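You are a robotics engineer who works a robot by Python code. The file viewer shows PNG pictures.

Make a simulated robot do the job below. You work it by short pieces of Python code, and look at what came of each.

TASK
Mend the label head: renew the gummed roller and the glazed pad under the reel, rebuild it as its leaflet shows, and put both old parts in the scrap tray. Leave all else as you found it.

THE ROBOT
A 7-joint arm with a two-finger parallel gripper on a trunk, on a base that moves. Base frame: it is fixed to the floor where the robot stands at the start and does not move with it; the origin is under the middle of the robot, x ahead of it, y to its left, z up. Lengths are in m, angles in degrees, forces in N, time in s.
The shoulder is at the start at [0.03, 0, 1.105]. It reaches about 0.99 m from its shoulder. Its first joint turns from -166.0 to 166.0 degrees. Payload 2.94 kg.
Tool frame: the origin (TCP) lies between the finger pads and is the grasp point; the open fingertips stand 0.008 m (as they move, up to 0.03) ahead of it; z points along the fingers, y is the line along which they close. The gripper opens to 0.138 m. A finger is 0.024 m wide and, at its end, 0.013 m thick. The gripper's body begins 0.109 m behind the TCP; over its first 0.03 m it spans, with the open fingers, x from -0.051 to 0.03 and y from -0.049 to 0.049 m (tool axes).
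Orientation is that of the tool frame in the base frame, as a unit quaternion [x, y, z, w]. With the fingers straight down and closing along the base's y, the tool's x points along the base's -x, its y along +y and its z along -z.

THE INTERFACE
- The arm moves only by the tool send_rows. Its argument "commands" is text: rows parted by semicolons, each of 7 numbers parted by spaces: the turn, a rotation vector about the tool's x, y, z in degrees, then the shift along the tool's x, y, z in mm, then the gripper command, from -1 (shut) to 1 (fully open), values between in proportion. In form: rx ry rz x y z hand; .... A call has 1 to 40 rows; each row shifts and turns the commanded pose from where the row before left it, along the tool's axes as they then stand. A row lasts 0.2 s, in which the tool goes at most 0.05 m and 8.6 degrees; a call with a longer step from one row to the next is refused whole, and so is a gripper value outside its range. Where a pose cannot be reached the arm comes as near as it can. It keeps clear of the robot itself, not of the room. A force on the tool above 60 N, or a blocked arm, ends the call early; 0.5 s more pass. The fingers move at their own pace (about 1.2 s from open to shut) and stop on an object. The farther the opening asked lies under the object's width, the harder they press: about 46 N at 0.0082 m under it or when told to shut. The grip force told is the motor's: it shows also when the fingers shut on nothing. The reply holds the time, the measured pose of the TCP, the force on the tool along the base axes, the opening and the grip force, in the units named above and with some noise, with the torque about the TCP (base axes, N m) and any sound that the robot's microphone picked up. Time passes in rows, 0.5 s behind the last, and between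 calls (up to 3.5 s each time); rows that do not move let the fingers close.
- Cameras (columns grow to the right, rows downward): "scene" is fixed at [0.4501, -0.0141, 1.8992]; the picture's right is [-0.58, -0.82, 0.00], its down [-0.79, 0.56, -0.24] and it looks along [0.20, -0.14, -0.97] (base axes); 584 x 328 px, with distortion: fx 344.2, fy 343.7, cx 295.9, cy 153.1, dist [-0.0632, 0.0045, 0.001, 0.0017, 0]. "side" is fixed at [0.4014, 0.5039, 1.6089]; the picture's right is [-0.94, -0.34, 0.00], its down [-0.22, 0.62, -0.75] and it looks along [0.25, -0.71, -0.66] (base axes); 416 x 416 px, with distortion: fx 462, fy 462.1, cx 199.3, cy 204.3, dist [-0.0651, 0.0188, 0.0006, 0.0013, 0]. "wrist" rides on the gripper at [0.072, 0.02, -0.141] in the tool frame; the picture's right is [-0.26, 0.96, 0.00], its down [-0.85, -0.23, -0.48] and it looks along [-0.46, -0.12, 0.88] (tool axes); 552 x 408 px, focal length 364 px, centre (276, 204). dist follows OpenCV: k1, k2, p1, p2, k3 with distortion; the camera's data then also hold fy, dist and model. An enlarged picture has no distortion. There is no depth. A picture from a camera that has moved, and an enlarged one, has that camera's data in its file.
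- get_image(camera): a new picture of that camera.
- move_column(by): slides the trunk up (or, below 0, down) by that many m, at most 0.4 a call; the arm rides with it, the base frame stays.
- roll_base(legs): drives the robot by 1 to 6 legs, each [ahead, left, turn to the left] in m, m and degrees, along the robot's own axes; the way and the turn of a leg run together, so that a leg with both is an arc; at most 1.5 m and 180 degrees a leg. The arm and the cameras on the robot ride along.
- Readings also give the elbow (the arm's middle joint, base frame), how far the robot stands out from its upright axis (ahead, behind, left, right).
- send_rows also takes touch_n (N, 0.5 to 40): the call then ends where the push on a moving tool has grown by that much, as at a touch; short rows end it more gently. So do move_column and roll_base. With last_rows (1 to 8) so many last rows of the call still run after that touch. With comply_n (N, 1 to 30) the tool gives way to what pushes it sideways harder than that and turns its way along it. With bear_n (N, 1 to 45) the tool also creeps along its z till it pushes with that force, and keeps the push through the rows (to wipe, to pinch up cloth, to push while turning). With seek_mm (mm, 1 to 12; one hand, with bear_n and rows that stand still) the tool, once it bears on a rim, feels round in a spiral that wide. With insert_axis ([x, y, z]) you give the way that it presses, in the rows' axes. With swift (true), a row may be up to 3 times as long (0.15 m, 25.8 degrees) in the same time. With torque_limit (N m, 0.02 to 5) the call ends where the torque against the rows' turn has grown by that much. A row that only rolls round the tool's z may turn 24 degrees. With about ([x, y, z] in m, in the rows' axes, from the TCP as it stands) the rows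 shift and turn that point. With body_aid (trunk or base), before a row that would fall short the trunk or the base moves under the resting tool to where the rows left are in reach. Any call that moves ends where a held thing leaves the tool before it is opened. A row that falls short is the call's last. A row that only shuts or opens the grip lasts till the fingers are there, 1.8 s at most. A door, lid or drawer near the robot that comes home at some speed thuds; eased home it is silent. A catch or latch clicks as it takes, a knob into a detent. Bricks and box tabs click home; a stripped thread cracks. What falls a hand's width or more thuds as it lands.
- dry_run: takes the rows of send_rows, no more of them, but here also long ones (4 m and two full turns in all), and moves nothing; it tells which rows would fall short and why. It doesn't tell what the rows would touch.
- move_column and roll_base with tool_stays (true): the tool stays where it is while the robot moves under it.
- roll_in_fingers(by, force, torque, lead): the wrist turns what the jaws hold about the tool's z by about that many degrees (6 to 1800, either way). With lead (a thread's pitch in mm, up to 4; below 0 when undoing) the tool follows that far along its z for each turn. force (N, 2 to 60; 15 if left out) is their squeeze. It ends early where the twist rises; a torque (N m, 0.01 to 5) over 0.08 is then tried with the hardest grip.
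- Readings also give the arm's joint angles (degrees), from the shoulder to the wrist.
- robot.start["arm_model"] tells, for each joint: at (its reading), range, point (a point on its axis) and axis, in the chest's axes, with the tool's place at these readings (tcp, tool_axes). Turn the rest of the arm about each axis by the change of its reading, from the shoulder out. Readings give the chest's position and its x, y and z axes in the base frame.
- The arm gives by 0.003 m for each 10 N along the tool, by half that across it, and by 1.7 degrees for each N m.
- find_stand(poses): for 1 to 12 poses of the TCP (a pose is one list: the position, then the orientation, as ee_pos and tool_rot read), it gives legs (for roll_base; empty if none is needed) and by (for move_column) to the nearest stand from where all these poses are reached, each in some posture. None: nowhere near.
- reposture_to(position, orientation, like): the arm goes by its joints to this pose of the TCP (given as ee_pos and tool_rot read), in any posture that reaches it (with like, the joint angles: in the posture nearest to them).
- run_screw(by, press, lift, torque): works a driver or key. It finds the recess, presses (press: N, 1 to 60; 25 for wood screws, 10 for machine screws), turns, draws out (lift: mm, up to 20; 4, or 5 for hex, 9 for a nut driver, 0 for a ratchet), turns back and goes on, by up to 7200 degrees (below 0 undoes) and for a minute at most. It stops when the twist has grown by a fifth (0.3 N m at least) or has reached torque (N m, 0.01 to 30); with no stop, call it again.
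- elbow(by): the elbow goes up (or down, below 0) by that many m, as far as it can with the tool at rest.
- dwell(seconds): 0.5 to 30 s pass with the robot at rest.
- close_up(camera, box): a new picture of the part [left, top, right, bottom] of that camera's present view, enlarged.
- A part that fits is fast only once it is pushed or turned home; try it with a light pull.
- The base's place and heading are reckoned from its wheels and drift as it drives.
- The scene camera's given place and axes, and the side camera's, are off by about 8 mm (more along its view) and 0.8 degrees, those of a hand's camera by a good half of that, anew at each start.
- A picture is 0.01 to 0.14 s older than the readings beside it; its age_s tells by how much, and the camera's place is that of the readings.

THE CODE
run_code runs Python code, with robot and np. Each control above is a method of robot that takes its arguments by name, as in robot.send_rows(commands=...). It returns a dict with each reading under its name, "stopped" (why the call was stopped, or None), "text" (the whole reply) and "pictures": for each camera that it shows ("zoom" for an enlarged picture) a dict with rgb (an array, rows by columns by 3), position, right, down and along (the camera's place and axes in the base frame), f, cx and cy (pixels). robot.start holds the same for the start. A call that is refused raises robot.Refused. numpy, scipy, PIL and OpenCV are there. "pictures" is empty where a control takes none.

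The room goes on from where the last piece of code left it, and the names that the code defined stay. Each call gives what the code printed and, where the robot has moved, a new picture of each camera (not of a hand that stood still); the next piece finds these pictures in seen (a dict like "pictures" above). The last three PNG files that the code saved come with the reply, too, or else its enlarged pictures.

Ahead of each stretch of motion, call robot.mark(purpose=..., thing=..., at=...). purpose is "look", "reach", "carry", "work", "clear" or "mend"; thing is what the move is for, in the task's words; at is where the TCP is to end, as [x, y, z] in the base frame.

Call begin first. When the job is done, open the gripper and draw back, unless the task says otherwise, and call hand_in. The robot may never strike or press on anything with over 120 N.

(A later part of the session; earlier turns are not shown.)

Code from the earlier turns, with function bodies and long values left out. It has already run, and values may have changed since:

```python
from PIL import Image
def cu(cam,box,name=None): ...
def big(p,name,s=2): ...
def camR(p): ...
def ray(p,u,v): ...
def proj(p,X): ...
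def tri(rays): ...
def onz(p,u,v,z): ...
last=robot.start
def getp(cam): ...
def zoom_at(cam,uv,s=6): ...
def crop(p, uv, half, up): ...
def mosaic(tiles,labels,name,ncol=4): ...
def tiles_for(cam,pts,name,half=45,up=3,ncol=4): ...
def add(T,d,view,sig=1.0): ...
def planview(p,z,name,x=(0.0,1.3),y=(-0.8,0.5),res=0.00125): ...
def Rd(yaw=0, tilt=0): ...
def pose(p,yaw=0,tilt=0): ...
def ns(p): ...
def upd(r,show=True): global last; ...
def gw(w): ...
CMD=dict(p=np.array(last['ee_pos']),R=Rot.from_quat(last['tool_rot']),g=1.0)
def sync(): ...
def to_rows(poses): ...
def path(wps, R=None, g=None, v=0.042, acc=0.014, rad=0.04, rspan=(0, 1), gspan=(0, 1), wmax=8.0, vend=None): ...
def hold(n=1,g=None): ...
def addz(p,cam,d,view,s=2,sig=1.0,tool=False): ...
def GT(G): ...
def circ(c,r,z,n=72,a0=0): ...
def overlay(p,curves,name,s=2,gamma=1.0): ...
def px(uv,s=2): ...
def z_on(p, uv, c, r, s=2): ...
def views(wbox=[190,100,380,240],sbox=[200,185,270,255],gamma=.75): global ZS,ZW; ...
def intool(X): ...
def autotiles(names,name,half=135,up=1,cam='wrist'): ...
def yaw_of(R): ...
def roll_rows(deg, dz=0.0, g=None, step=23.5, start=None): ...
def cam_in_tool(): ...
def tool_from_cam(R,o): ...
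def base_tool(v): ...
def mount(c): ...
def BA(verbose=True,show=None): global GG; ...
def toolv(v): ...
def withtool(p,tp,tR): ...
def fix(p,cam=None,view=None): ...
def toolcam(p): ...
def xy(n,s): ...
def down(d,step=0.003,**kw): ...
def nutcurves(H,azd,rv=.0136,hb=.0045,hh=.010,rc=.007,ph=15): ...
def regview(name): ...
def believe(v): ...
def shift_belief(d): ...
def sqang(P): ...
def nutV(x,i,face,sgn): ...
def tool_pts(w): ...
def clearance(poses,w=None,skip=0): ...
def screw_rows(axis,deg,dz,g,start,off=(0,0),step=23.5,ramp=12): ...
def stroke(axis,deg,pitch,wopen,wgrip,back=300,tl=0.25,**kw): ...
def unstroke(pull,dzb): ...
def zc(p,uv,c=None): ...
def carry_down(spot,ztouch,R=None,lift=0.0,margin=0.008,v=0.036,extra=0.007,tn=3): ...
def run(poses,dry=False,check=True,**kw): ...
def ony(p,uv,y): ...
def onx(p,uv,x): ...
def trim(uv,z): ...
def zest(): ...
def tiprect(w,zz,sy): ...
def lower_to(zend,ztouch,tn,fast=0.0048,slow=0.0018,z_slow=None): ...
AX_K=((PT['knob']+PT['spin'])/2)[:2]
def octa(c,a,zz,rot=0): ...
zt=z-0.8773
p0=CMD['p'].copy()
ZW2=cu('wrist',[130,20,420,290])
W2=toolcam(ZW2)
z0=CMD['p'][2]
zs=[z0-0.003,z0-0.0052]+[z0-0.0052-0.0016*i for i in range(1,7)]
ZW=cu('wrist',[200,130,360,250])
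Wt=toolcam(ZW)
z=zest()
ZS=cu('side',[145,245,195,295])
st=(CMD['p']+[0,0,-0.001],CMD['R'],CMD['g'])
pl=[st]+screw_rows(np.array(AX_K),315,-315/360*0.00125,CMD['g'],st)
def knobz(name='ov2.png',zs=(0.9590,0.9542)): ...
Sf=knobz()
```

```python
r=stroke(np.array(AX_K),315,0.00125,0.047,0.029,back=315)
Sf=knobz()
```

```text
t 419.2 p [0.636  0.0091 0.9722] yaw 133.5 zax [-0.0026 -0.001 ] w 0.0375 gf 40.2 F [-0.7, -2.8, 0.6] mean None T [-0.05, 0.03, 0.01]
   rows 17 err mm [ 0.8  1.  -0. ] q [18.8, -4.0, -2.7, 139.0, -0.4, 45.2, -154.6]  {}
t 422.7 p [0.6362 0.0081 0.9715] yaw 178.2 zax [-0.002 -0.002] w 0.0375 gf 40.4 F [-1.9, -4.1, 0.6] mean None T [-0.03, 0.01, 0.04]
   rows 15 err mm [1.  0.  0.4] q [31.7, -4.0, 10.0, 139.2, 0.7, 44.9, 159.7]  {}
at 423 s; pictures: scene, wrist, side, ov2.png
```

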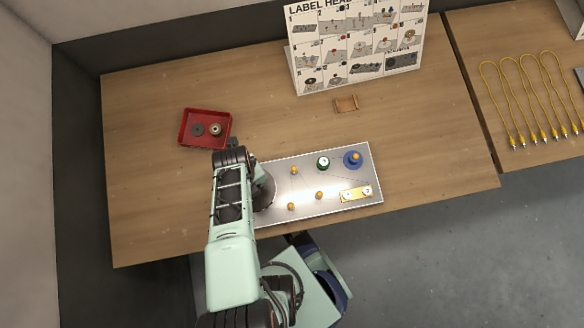

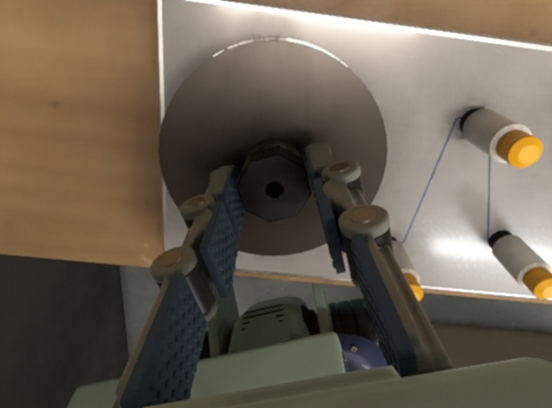

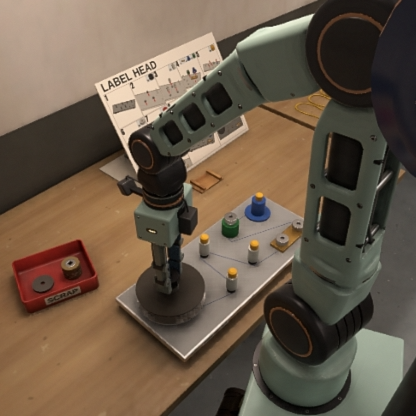

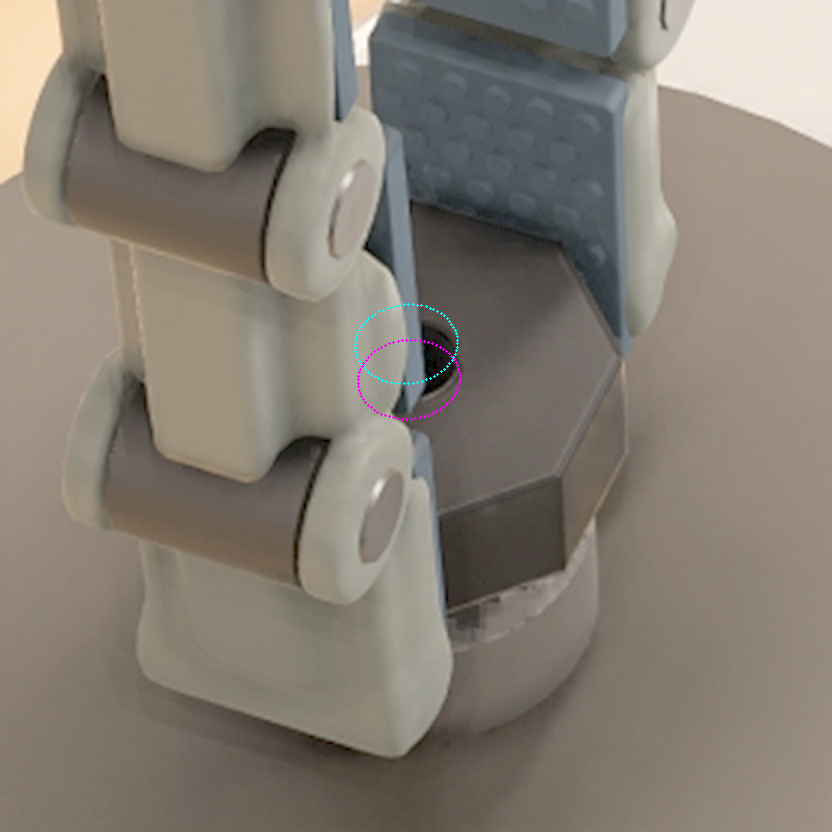

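```python
AXk=np.array(AX_K)+[-0.0002,-0.0004]
for i in range(2):
    r=stroke(AXk,315,0.00125,0.047,0.029,back=315)
    if r['stopped']: break
Sf=knobz()
```

```text
t 427.5 p [0.6362 0.008  0.9711] yaw 133.5 zax [-0.0026 -0.001 ] w 0.0375 gf 40.0 F [-1.6, -0.1, 0.4] mean None T [-0.01, 0.0, 0.0]
   rows 17 err mm [ 1.2  0.3 -0. ] q [12.8, -3.9, -8.5, 139.2, -1.0, 44.9, -154.1]  {}
t 430.9 p [0.6355 0.0083 0.9692] yaw 178.3 zax [-0.006  -0.0019] w 0.0375 gf 40.5 F [0.8, 0.7, -1.5] mean None T [0.01, 0.0, 0.07]
   rows 15 err mm [ 0.5  0.6 -0.8] q [26.3, -3.8, 4.6, 139.2, 0.3, 44.6, 159.9]  {}
t 435.7 p [0.6356 0.0081 0.9691] yaw 133.1 zax [ 0.001  -0.0026] w 0.0375 gf 40.4 F [0.0, 0.0, 0.4] mean None T [0.0, -0.02, 0.0]
   rows 17 err mm [ 0.6  0.4 -0.9] q [8.8, -3.9, -12.4, 139.3, -1.3, 44.5, -153.3]  {}
t 439.1 p [0.6355 0.009  0.9691] yaw 178.1 zax [-0.004   0.0001] w 0.0375 gf 40.2 F [0.7, 0.9, 0.5] mean None T [0.01, 0.02, 0.0]
   rows 15 err mm [0.5 1.3 0.2] q [23.0, -3.5, 1.4, 139.2, 0.0, 44.5, 160.4]  {}
at 439 s; pictures: scene, wrist, side, ov2.png
```

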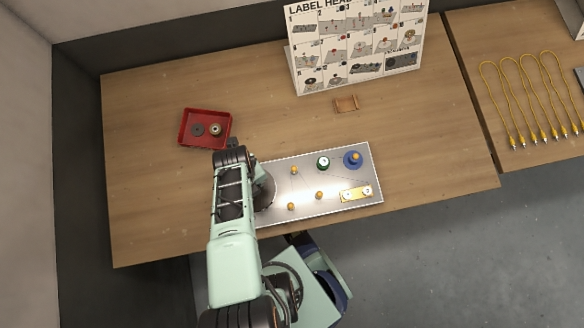

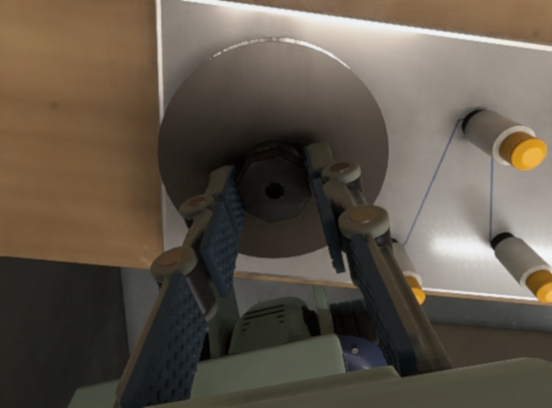

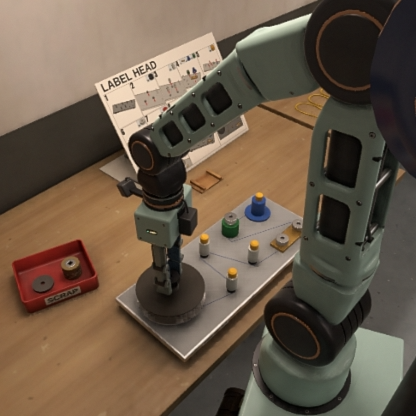

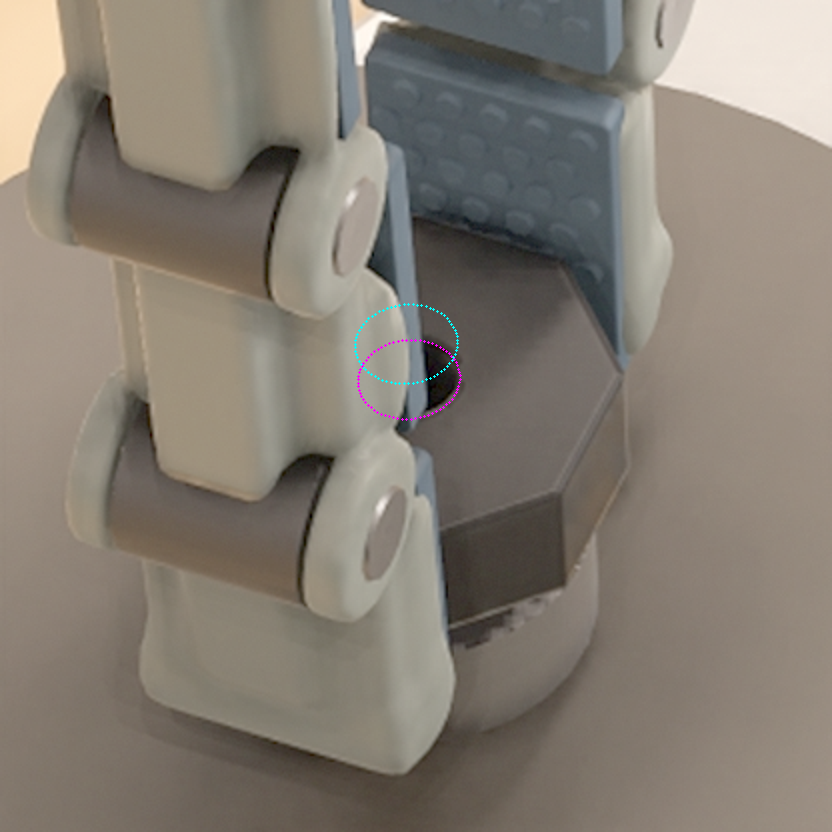

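```python
r=stroke(AXk,90,0.00125,0.047,0.029,back=315,tl=0.2)
r=robot.roll_in_fingers(by=360,force=20,torque=0.5,lead=1.25); upd(r); sync()
print(r['text'])
Sf=knobz()
```

```text
t 443.7 p [0.6353 0.009  0.9689] yaw 133.5 zax [-0.0008 -0.0018] w 0.0375 gf 40.3 F [-0.4, -0.4, 0.1] mean None T [0.0, -0.01, -0.01]
   rows 17 err mm [ 0.3  1.3 -0. ] q [6.7, -3.8, -14.4, 139.5, -1.6, 44.2, -153.3]  {}
t 445.2 p [0.6351 0.0089 0.9686] yaw 43.1 zax [-0.0052  0.0023] w 0.0375 gf 40.9 F [-1.3, -1.0, -0.1] mean None T [0.02, 0.01, 0.02]
   rows 5 err mm [ 0.1  1.2 -0. ] q [10.9, -3.6, -10.4, 139.3, -1.0, 44.4, -63.7]  {}
t 459.3 p [0.6356 0.0082 0.9663] yaw -89.0 z-axis [-0.0014 -0.0014 -1.    ] w 0.055 gf 0.0 F [-0.4, -0.5, 0.0] T [0.01, -0.02, 0.03] stop the twist at the wrist rose to the torque asked for
   q [16.3, -3.5, -5.1, 139.6, -0.6, 44.0, 68.1] chest [0.3455, 0.1113, 1.1063] {'mean force': [-0.03, -0.12, 0.0], 'fingers rolled': 162.0, 'strokes': 3}
t: 459.3
ee_pos: [0.6356, 0.0082, 0.9663]
tool_rot: [0.701, 0.713, -0.001, 0.0]
wrist_force: [-0.4, -0.5, 0.0]
mean force: [-0.03, -0.12, 0.0]
wrist_torque: [0.01, -0.02, 0.03]
width: 0.055
grasp_force: 0.0
joint angles: [16.3, -3.5, -5.1, 139.6, -0.6, 44.0, 68.1]
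elbow: [0.3832, 0.1053, 1.4664]
trunk travel left (down, up): [-0.326, 0.128]
robot x, y, heading: [0.345, 0.1097, 0.0]
stands out: [0.341, 0.283, 0.283, 0.283]
chest position: [0.3455, 0.1113, 1.1063]
chest axes: [[1.0, 0.0008, 0.0], [-0.0008, 1.0, 0.0], [0.0, 0.0, 1.0]]
fingers rolled: 162.0
strokes: 3
stopped: the twist at the wrist rose to the torque asked for
at 459 s; pictures: scene, wrist, side, ov2.png
```

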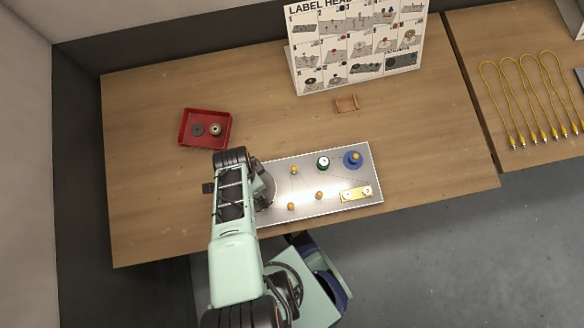

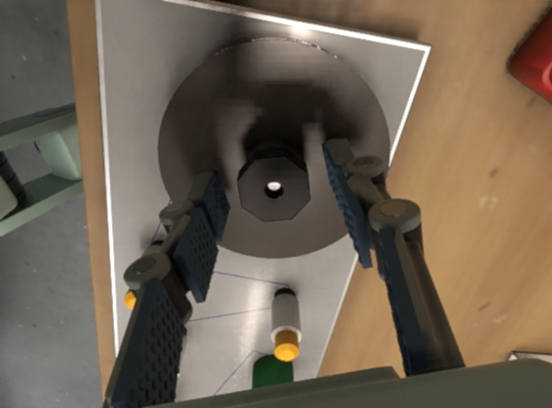

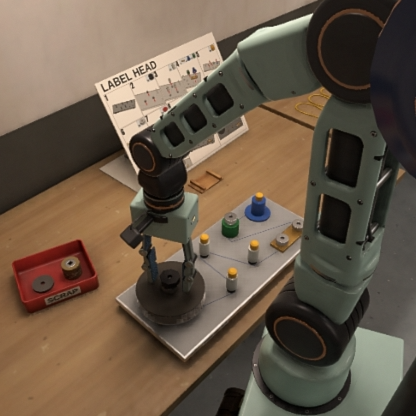

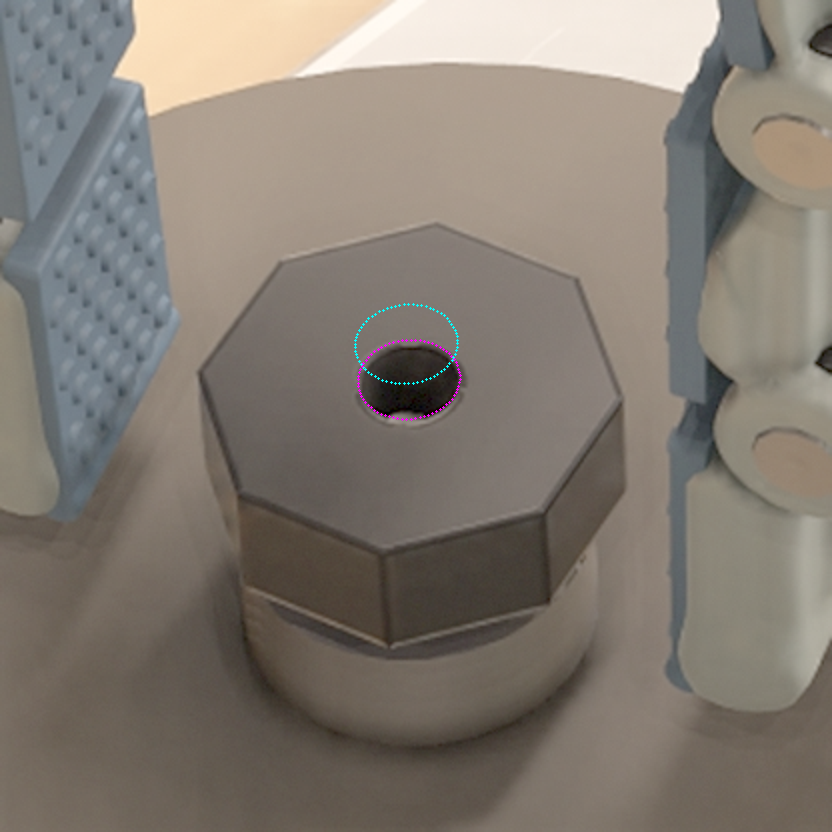

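```python
p0=CMD['p'].copy(); tgt=np.array([0.78,0.20,1.09])
pl=path([np.r_[p0[:2],0.991],[0.675,0.06,1.005],tgt],g=gw(0.08),gspan=(0.4,1),rad=0.02,v=0.04,acc=0.012)
t=robot.dry_run(commands=to_rows(pl))['text']; print(t)
for p,R,g in pl: print(p.round(3))
if 'every row is in reach' in t:
    robot.mark(purpose='clear',thing='label head',at=list(tgt))
    r=run(pl)
    A=cu('side',[110,180,320,370]); Image.fromarray(A['rgb']).resize((1040,1040),Image.LANCZOS).save('f1.png')
    B=cu('scene',[215,125,395,240]); Image.fromarray(B['rgb']).resize((1168,656),Image.LANCZOS).save('f2.png')
```

```text
every row is in reach
[0.636 0.008 0.975]
[0.642 0.016 0.991]
[0.66  0.041 1.   ]
[0.683 0.071 1.012]
[0.704 0.099 1.029]
[0.726 0.128 1.046]
[0.747 0.156 1.064]
[0.765 0.179 1.078]
[0.776 0.194 1.086]
[0.78 0.2  1.09]
t 461.7 p [0.7809 0.2002 1.0912] yaw -88.9 zax [ 0.     -0.0028] w 0.0797 gf 0.1 F [-0.1, -1.2, -0.1] mean None T [-0.02, -0.02, -0.02]
   rows 10 err mm [0.9 0.2 1.2] q [-0.5, 7.0, 13.0, 104.5, -1.8, 68.8, 102.8]  {}
at 462 s; pictures: scene, wrist, side, f1.png, f2.png
```

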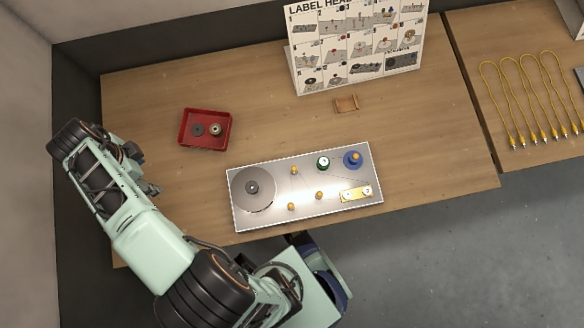

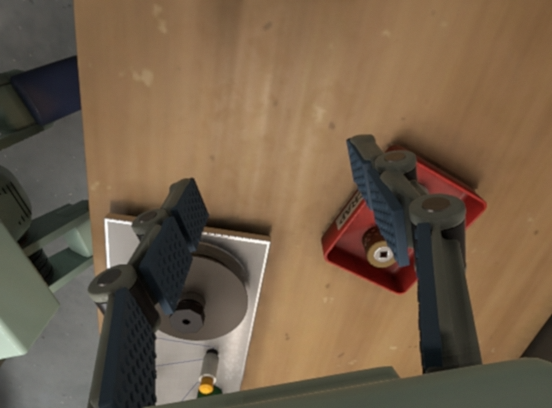

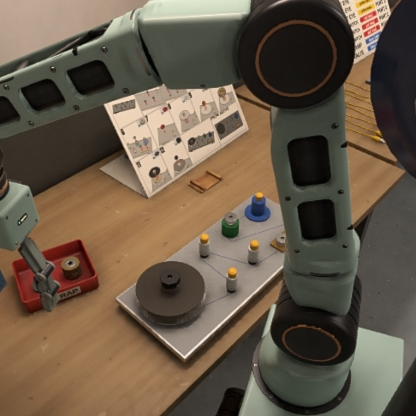

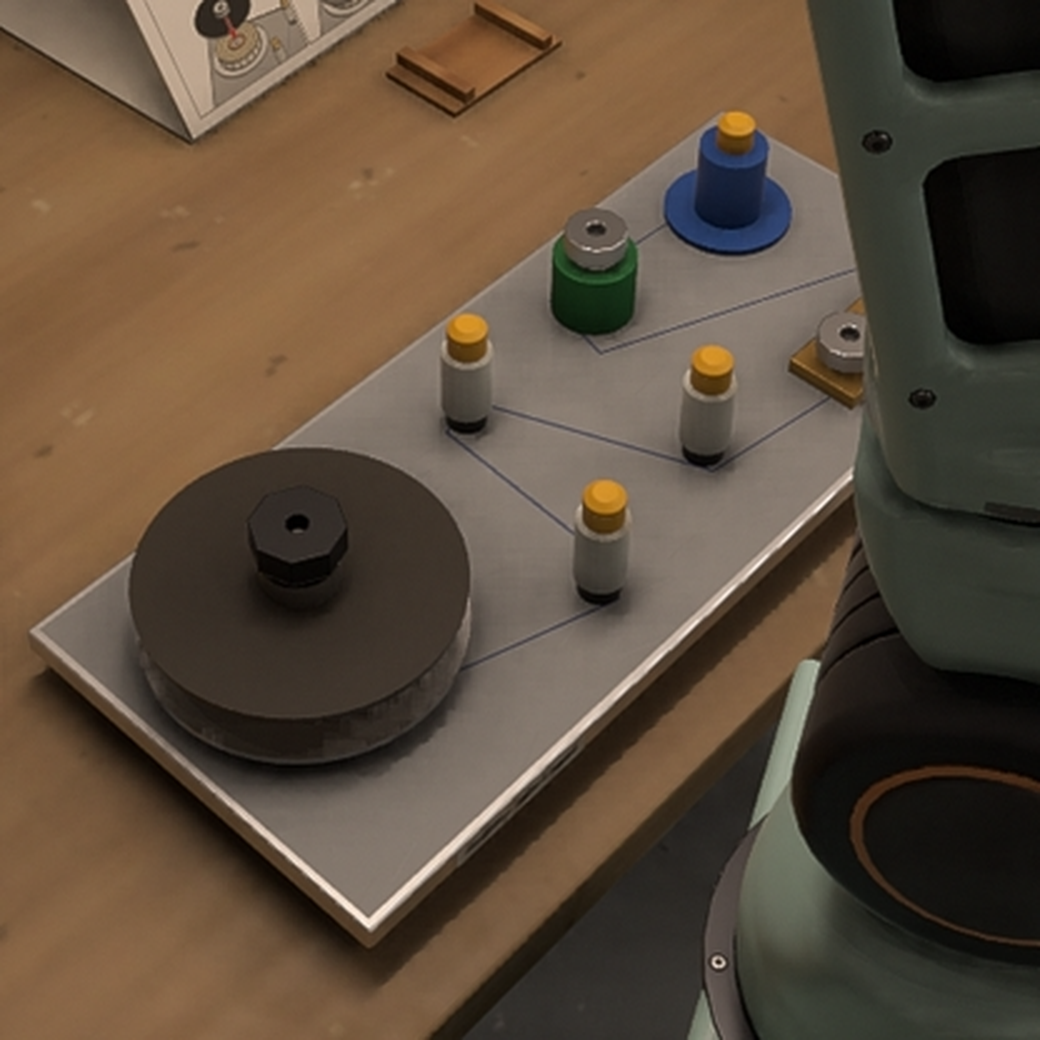

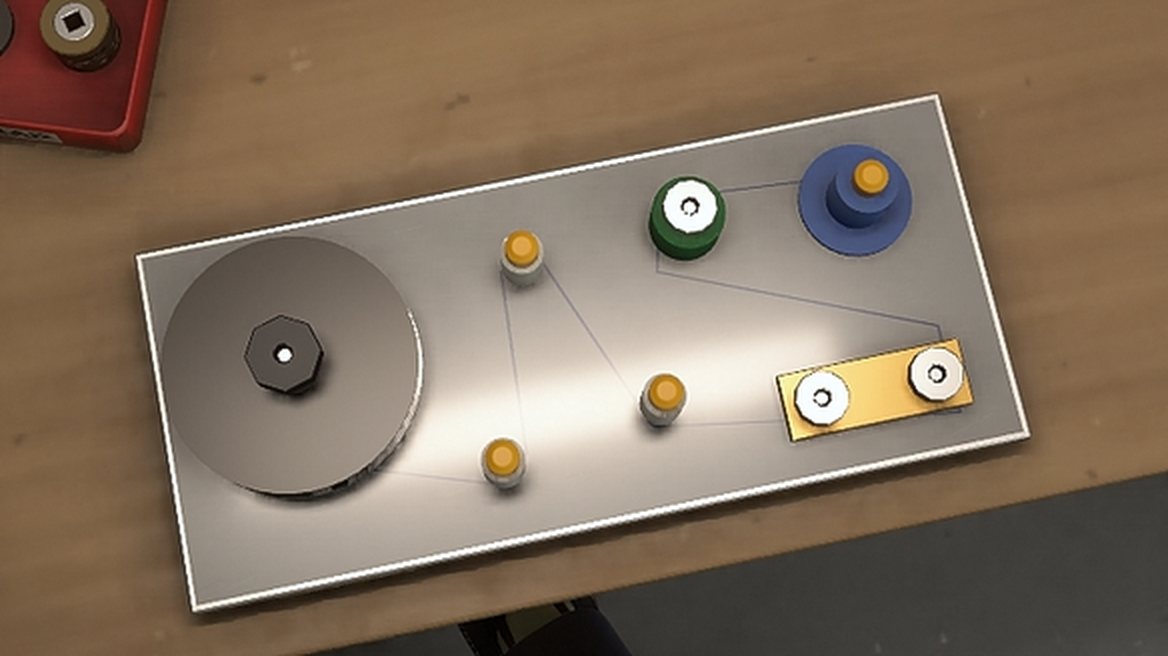

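```python
a=robot.start['pictures']['scene']['rgb']; b=robot.get_image(camera='scene')['pictures']['scene']['rgb']
Image.fromarray(np.vstack([a,b])).resize((1168,1312),Image.LANCZOS).save('cmp.png')
a=robot.start['pictures']['side']['rgb']; b=robot.get_image(camera='side')['pictures']['side']['rgb']
Image.fromarray(np.hstack([a,b])).resize((1664,832),Image.LANCZOS).save('cmp2.png')
B=cu('scene',[160,100,260,156]); Image.fromarray(B['rgb']).save('tray.png')
```

```text
at 462 s; pictures: cmp.png, cmp2.png, tray.png
```

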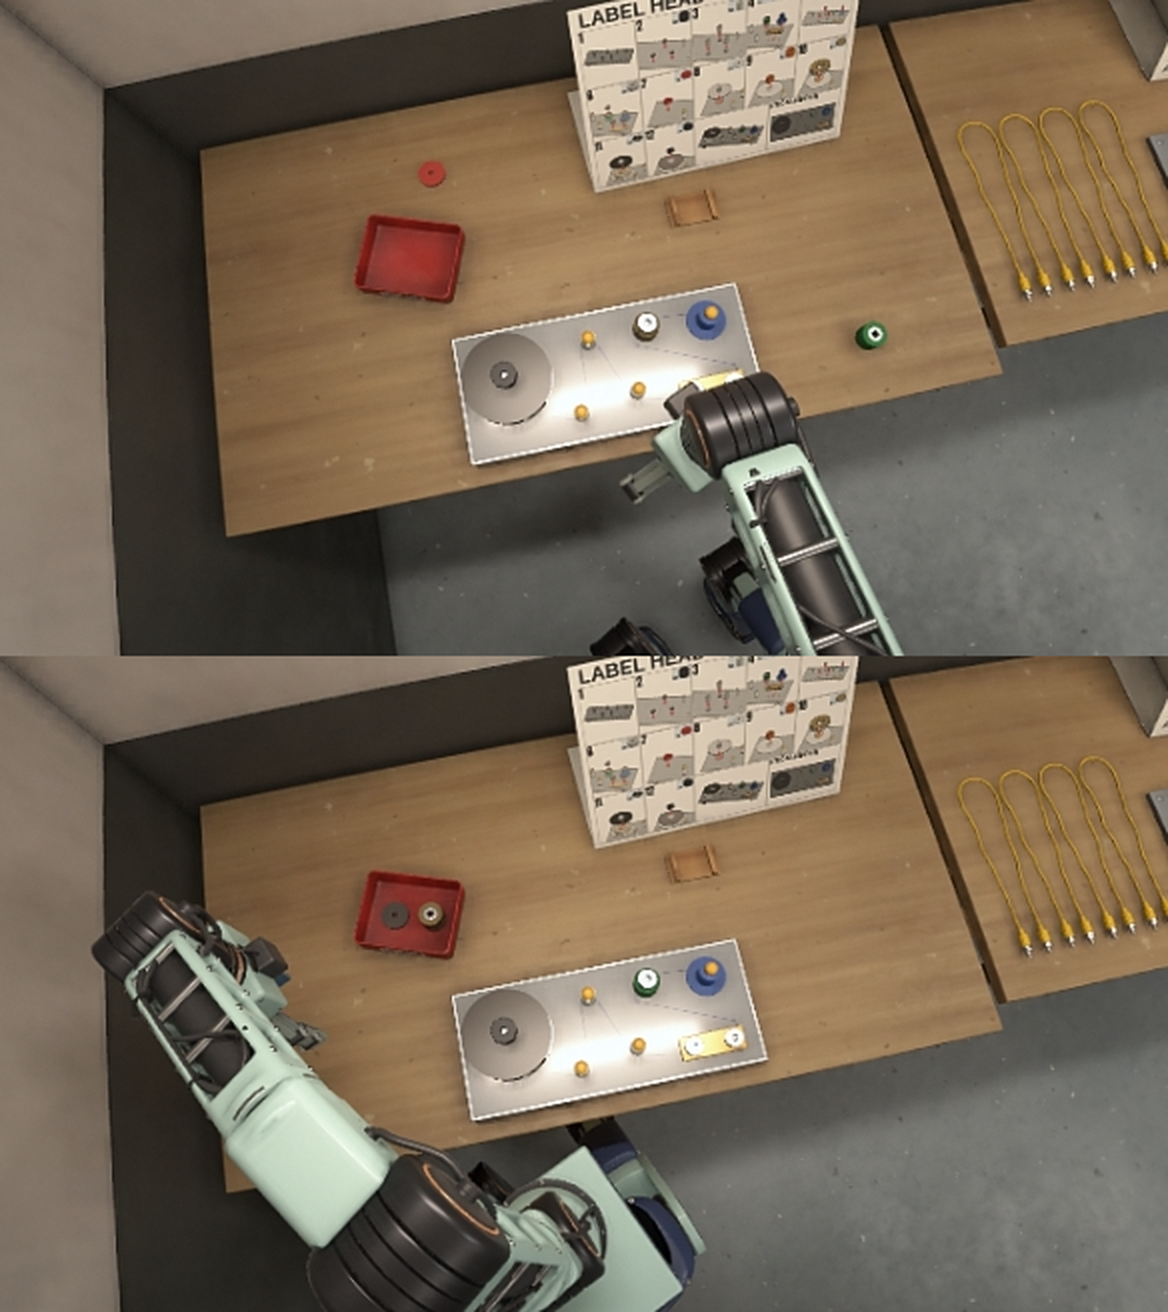

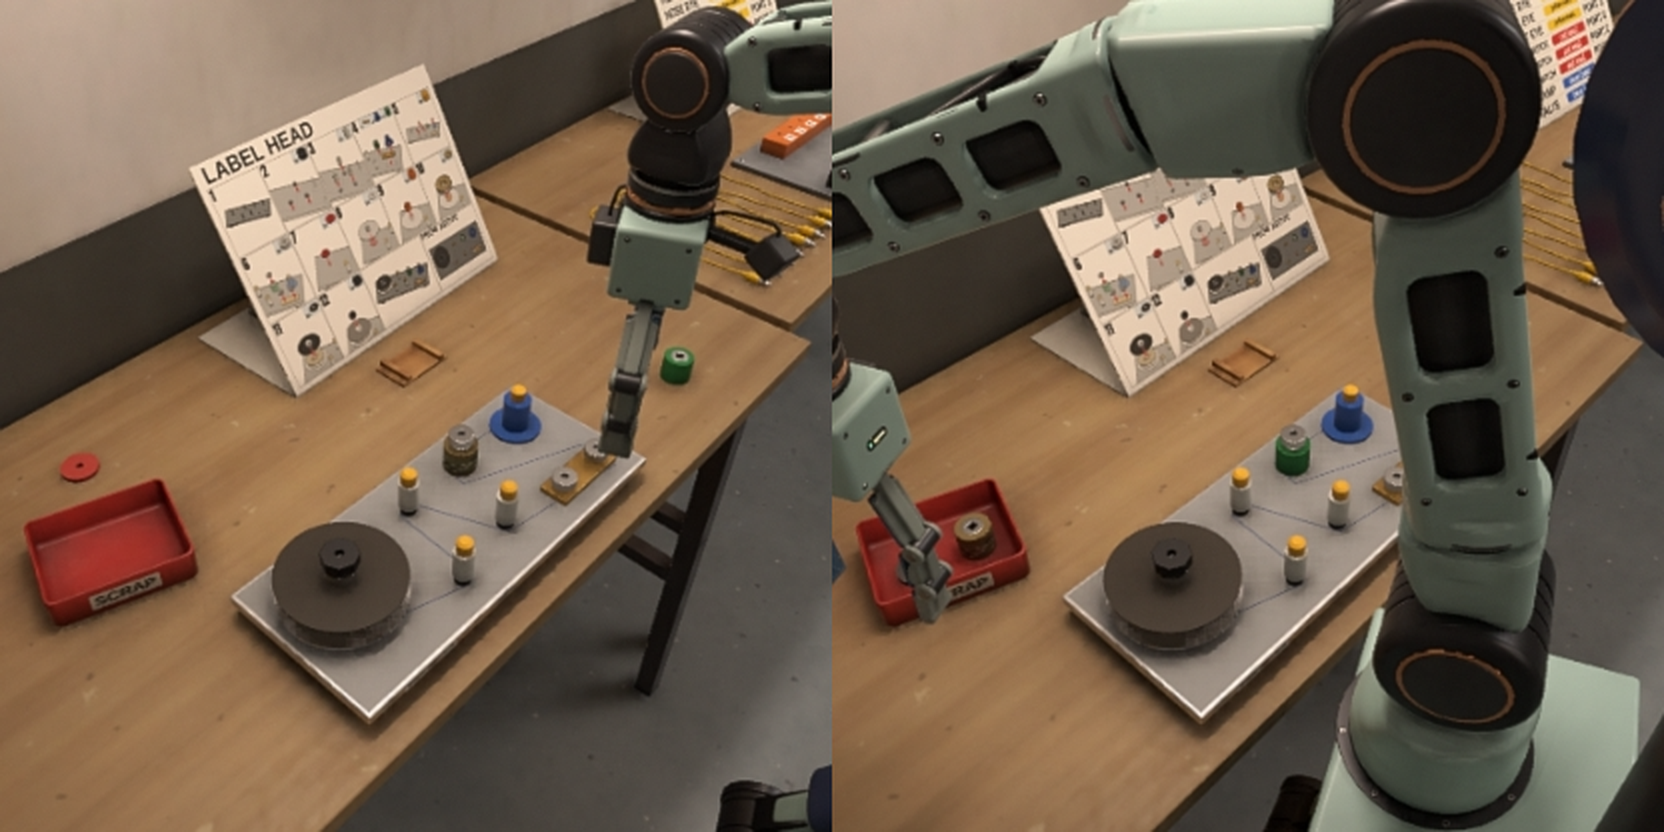

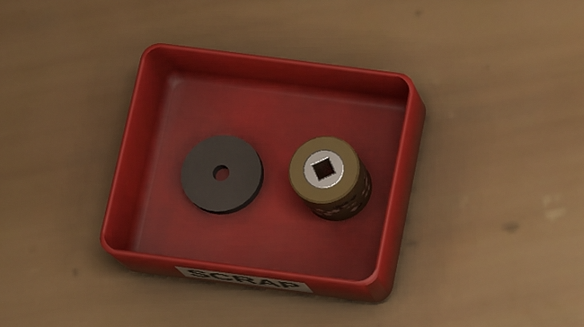

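Request:
hand_in()

```text
Handed in.
```

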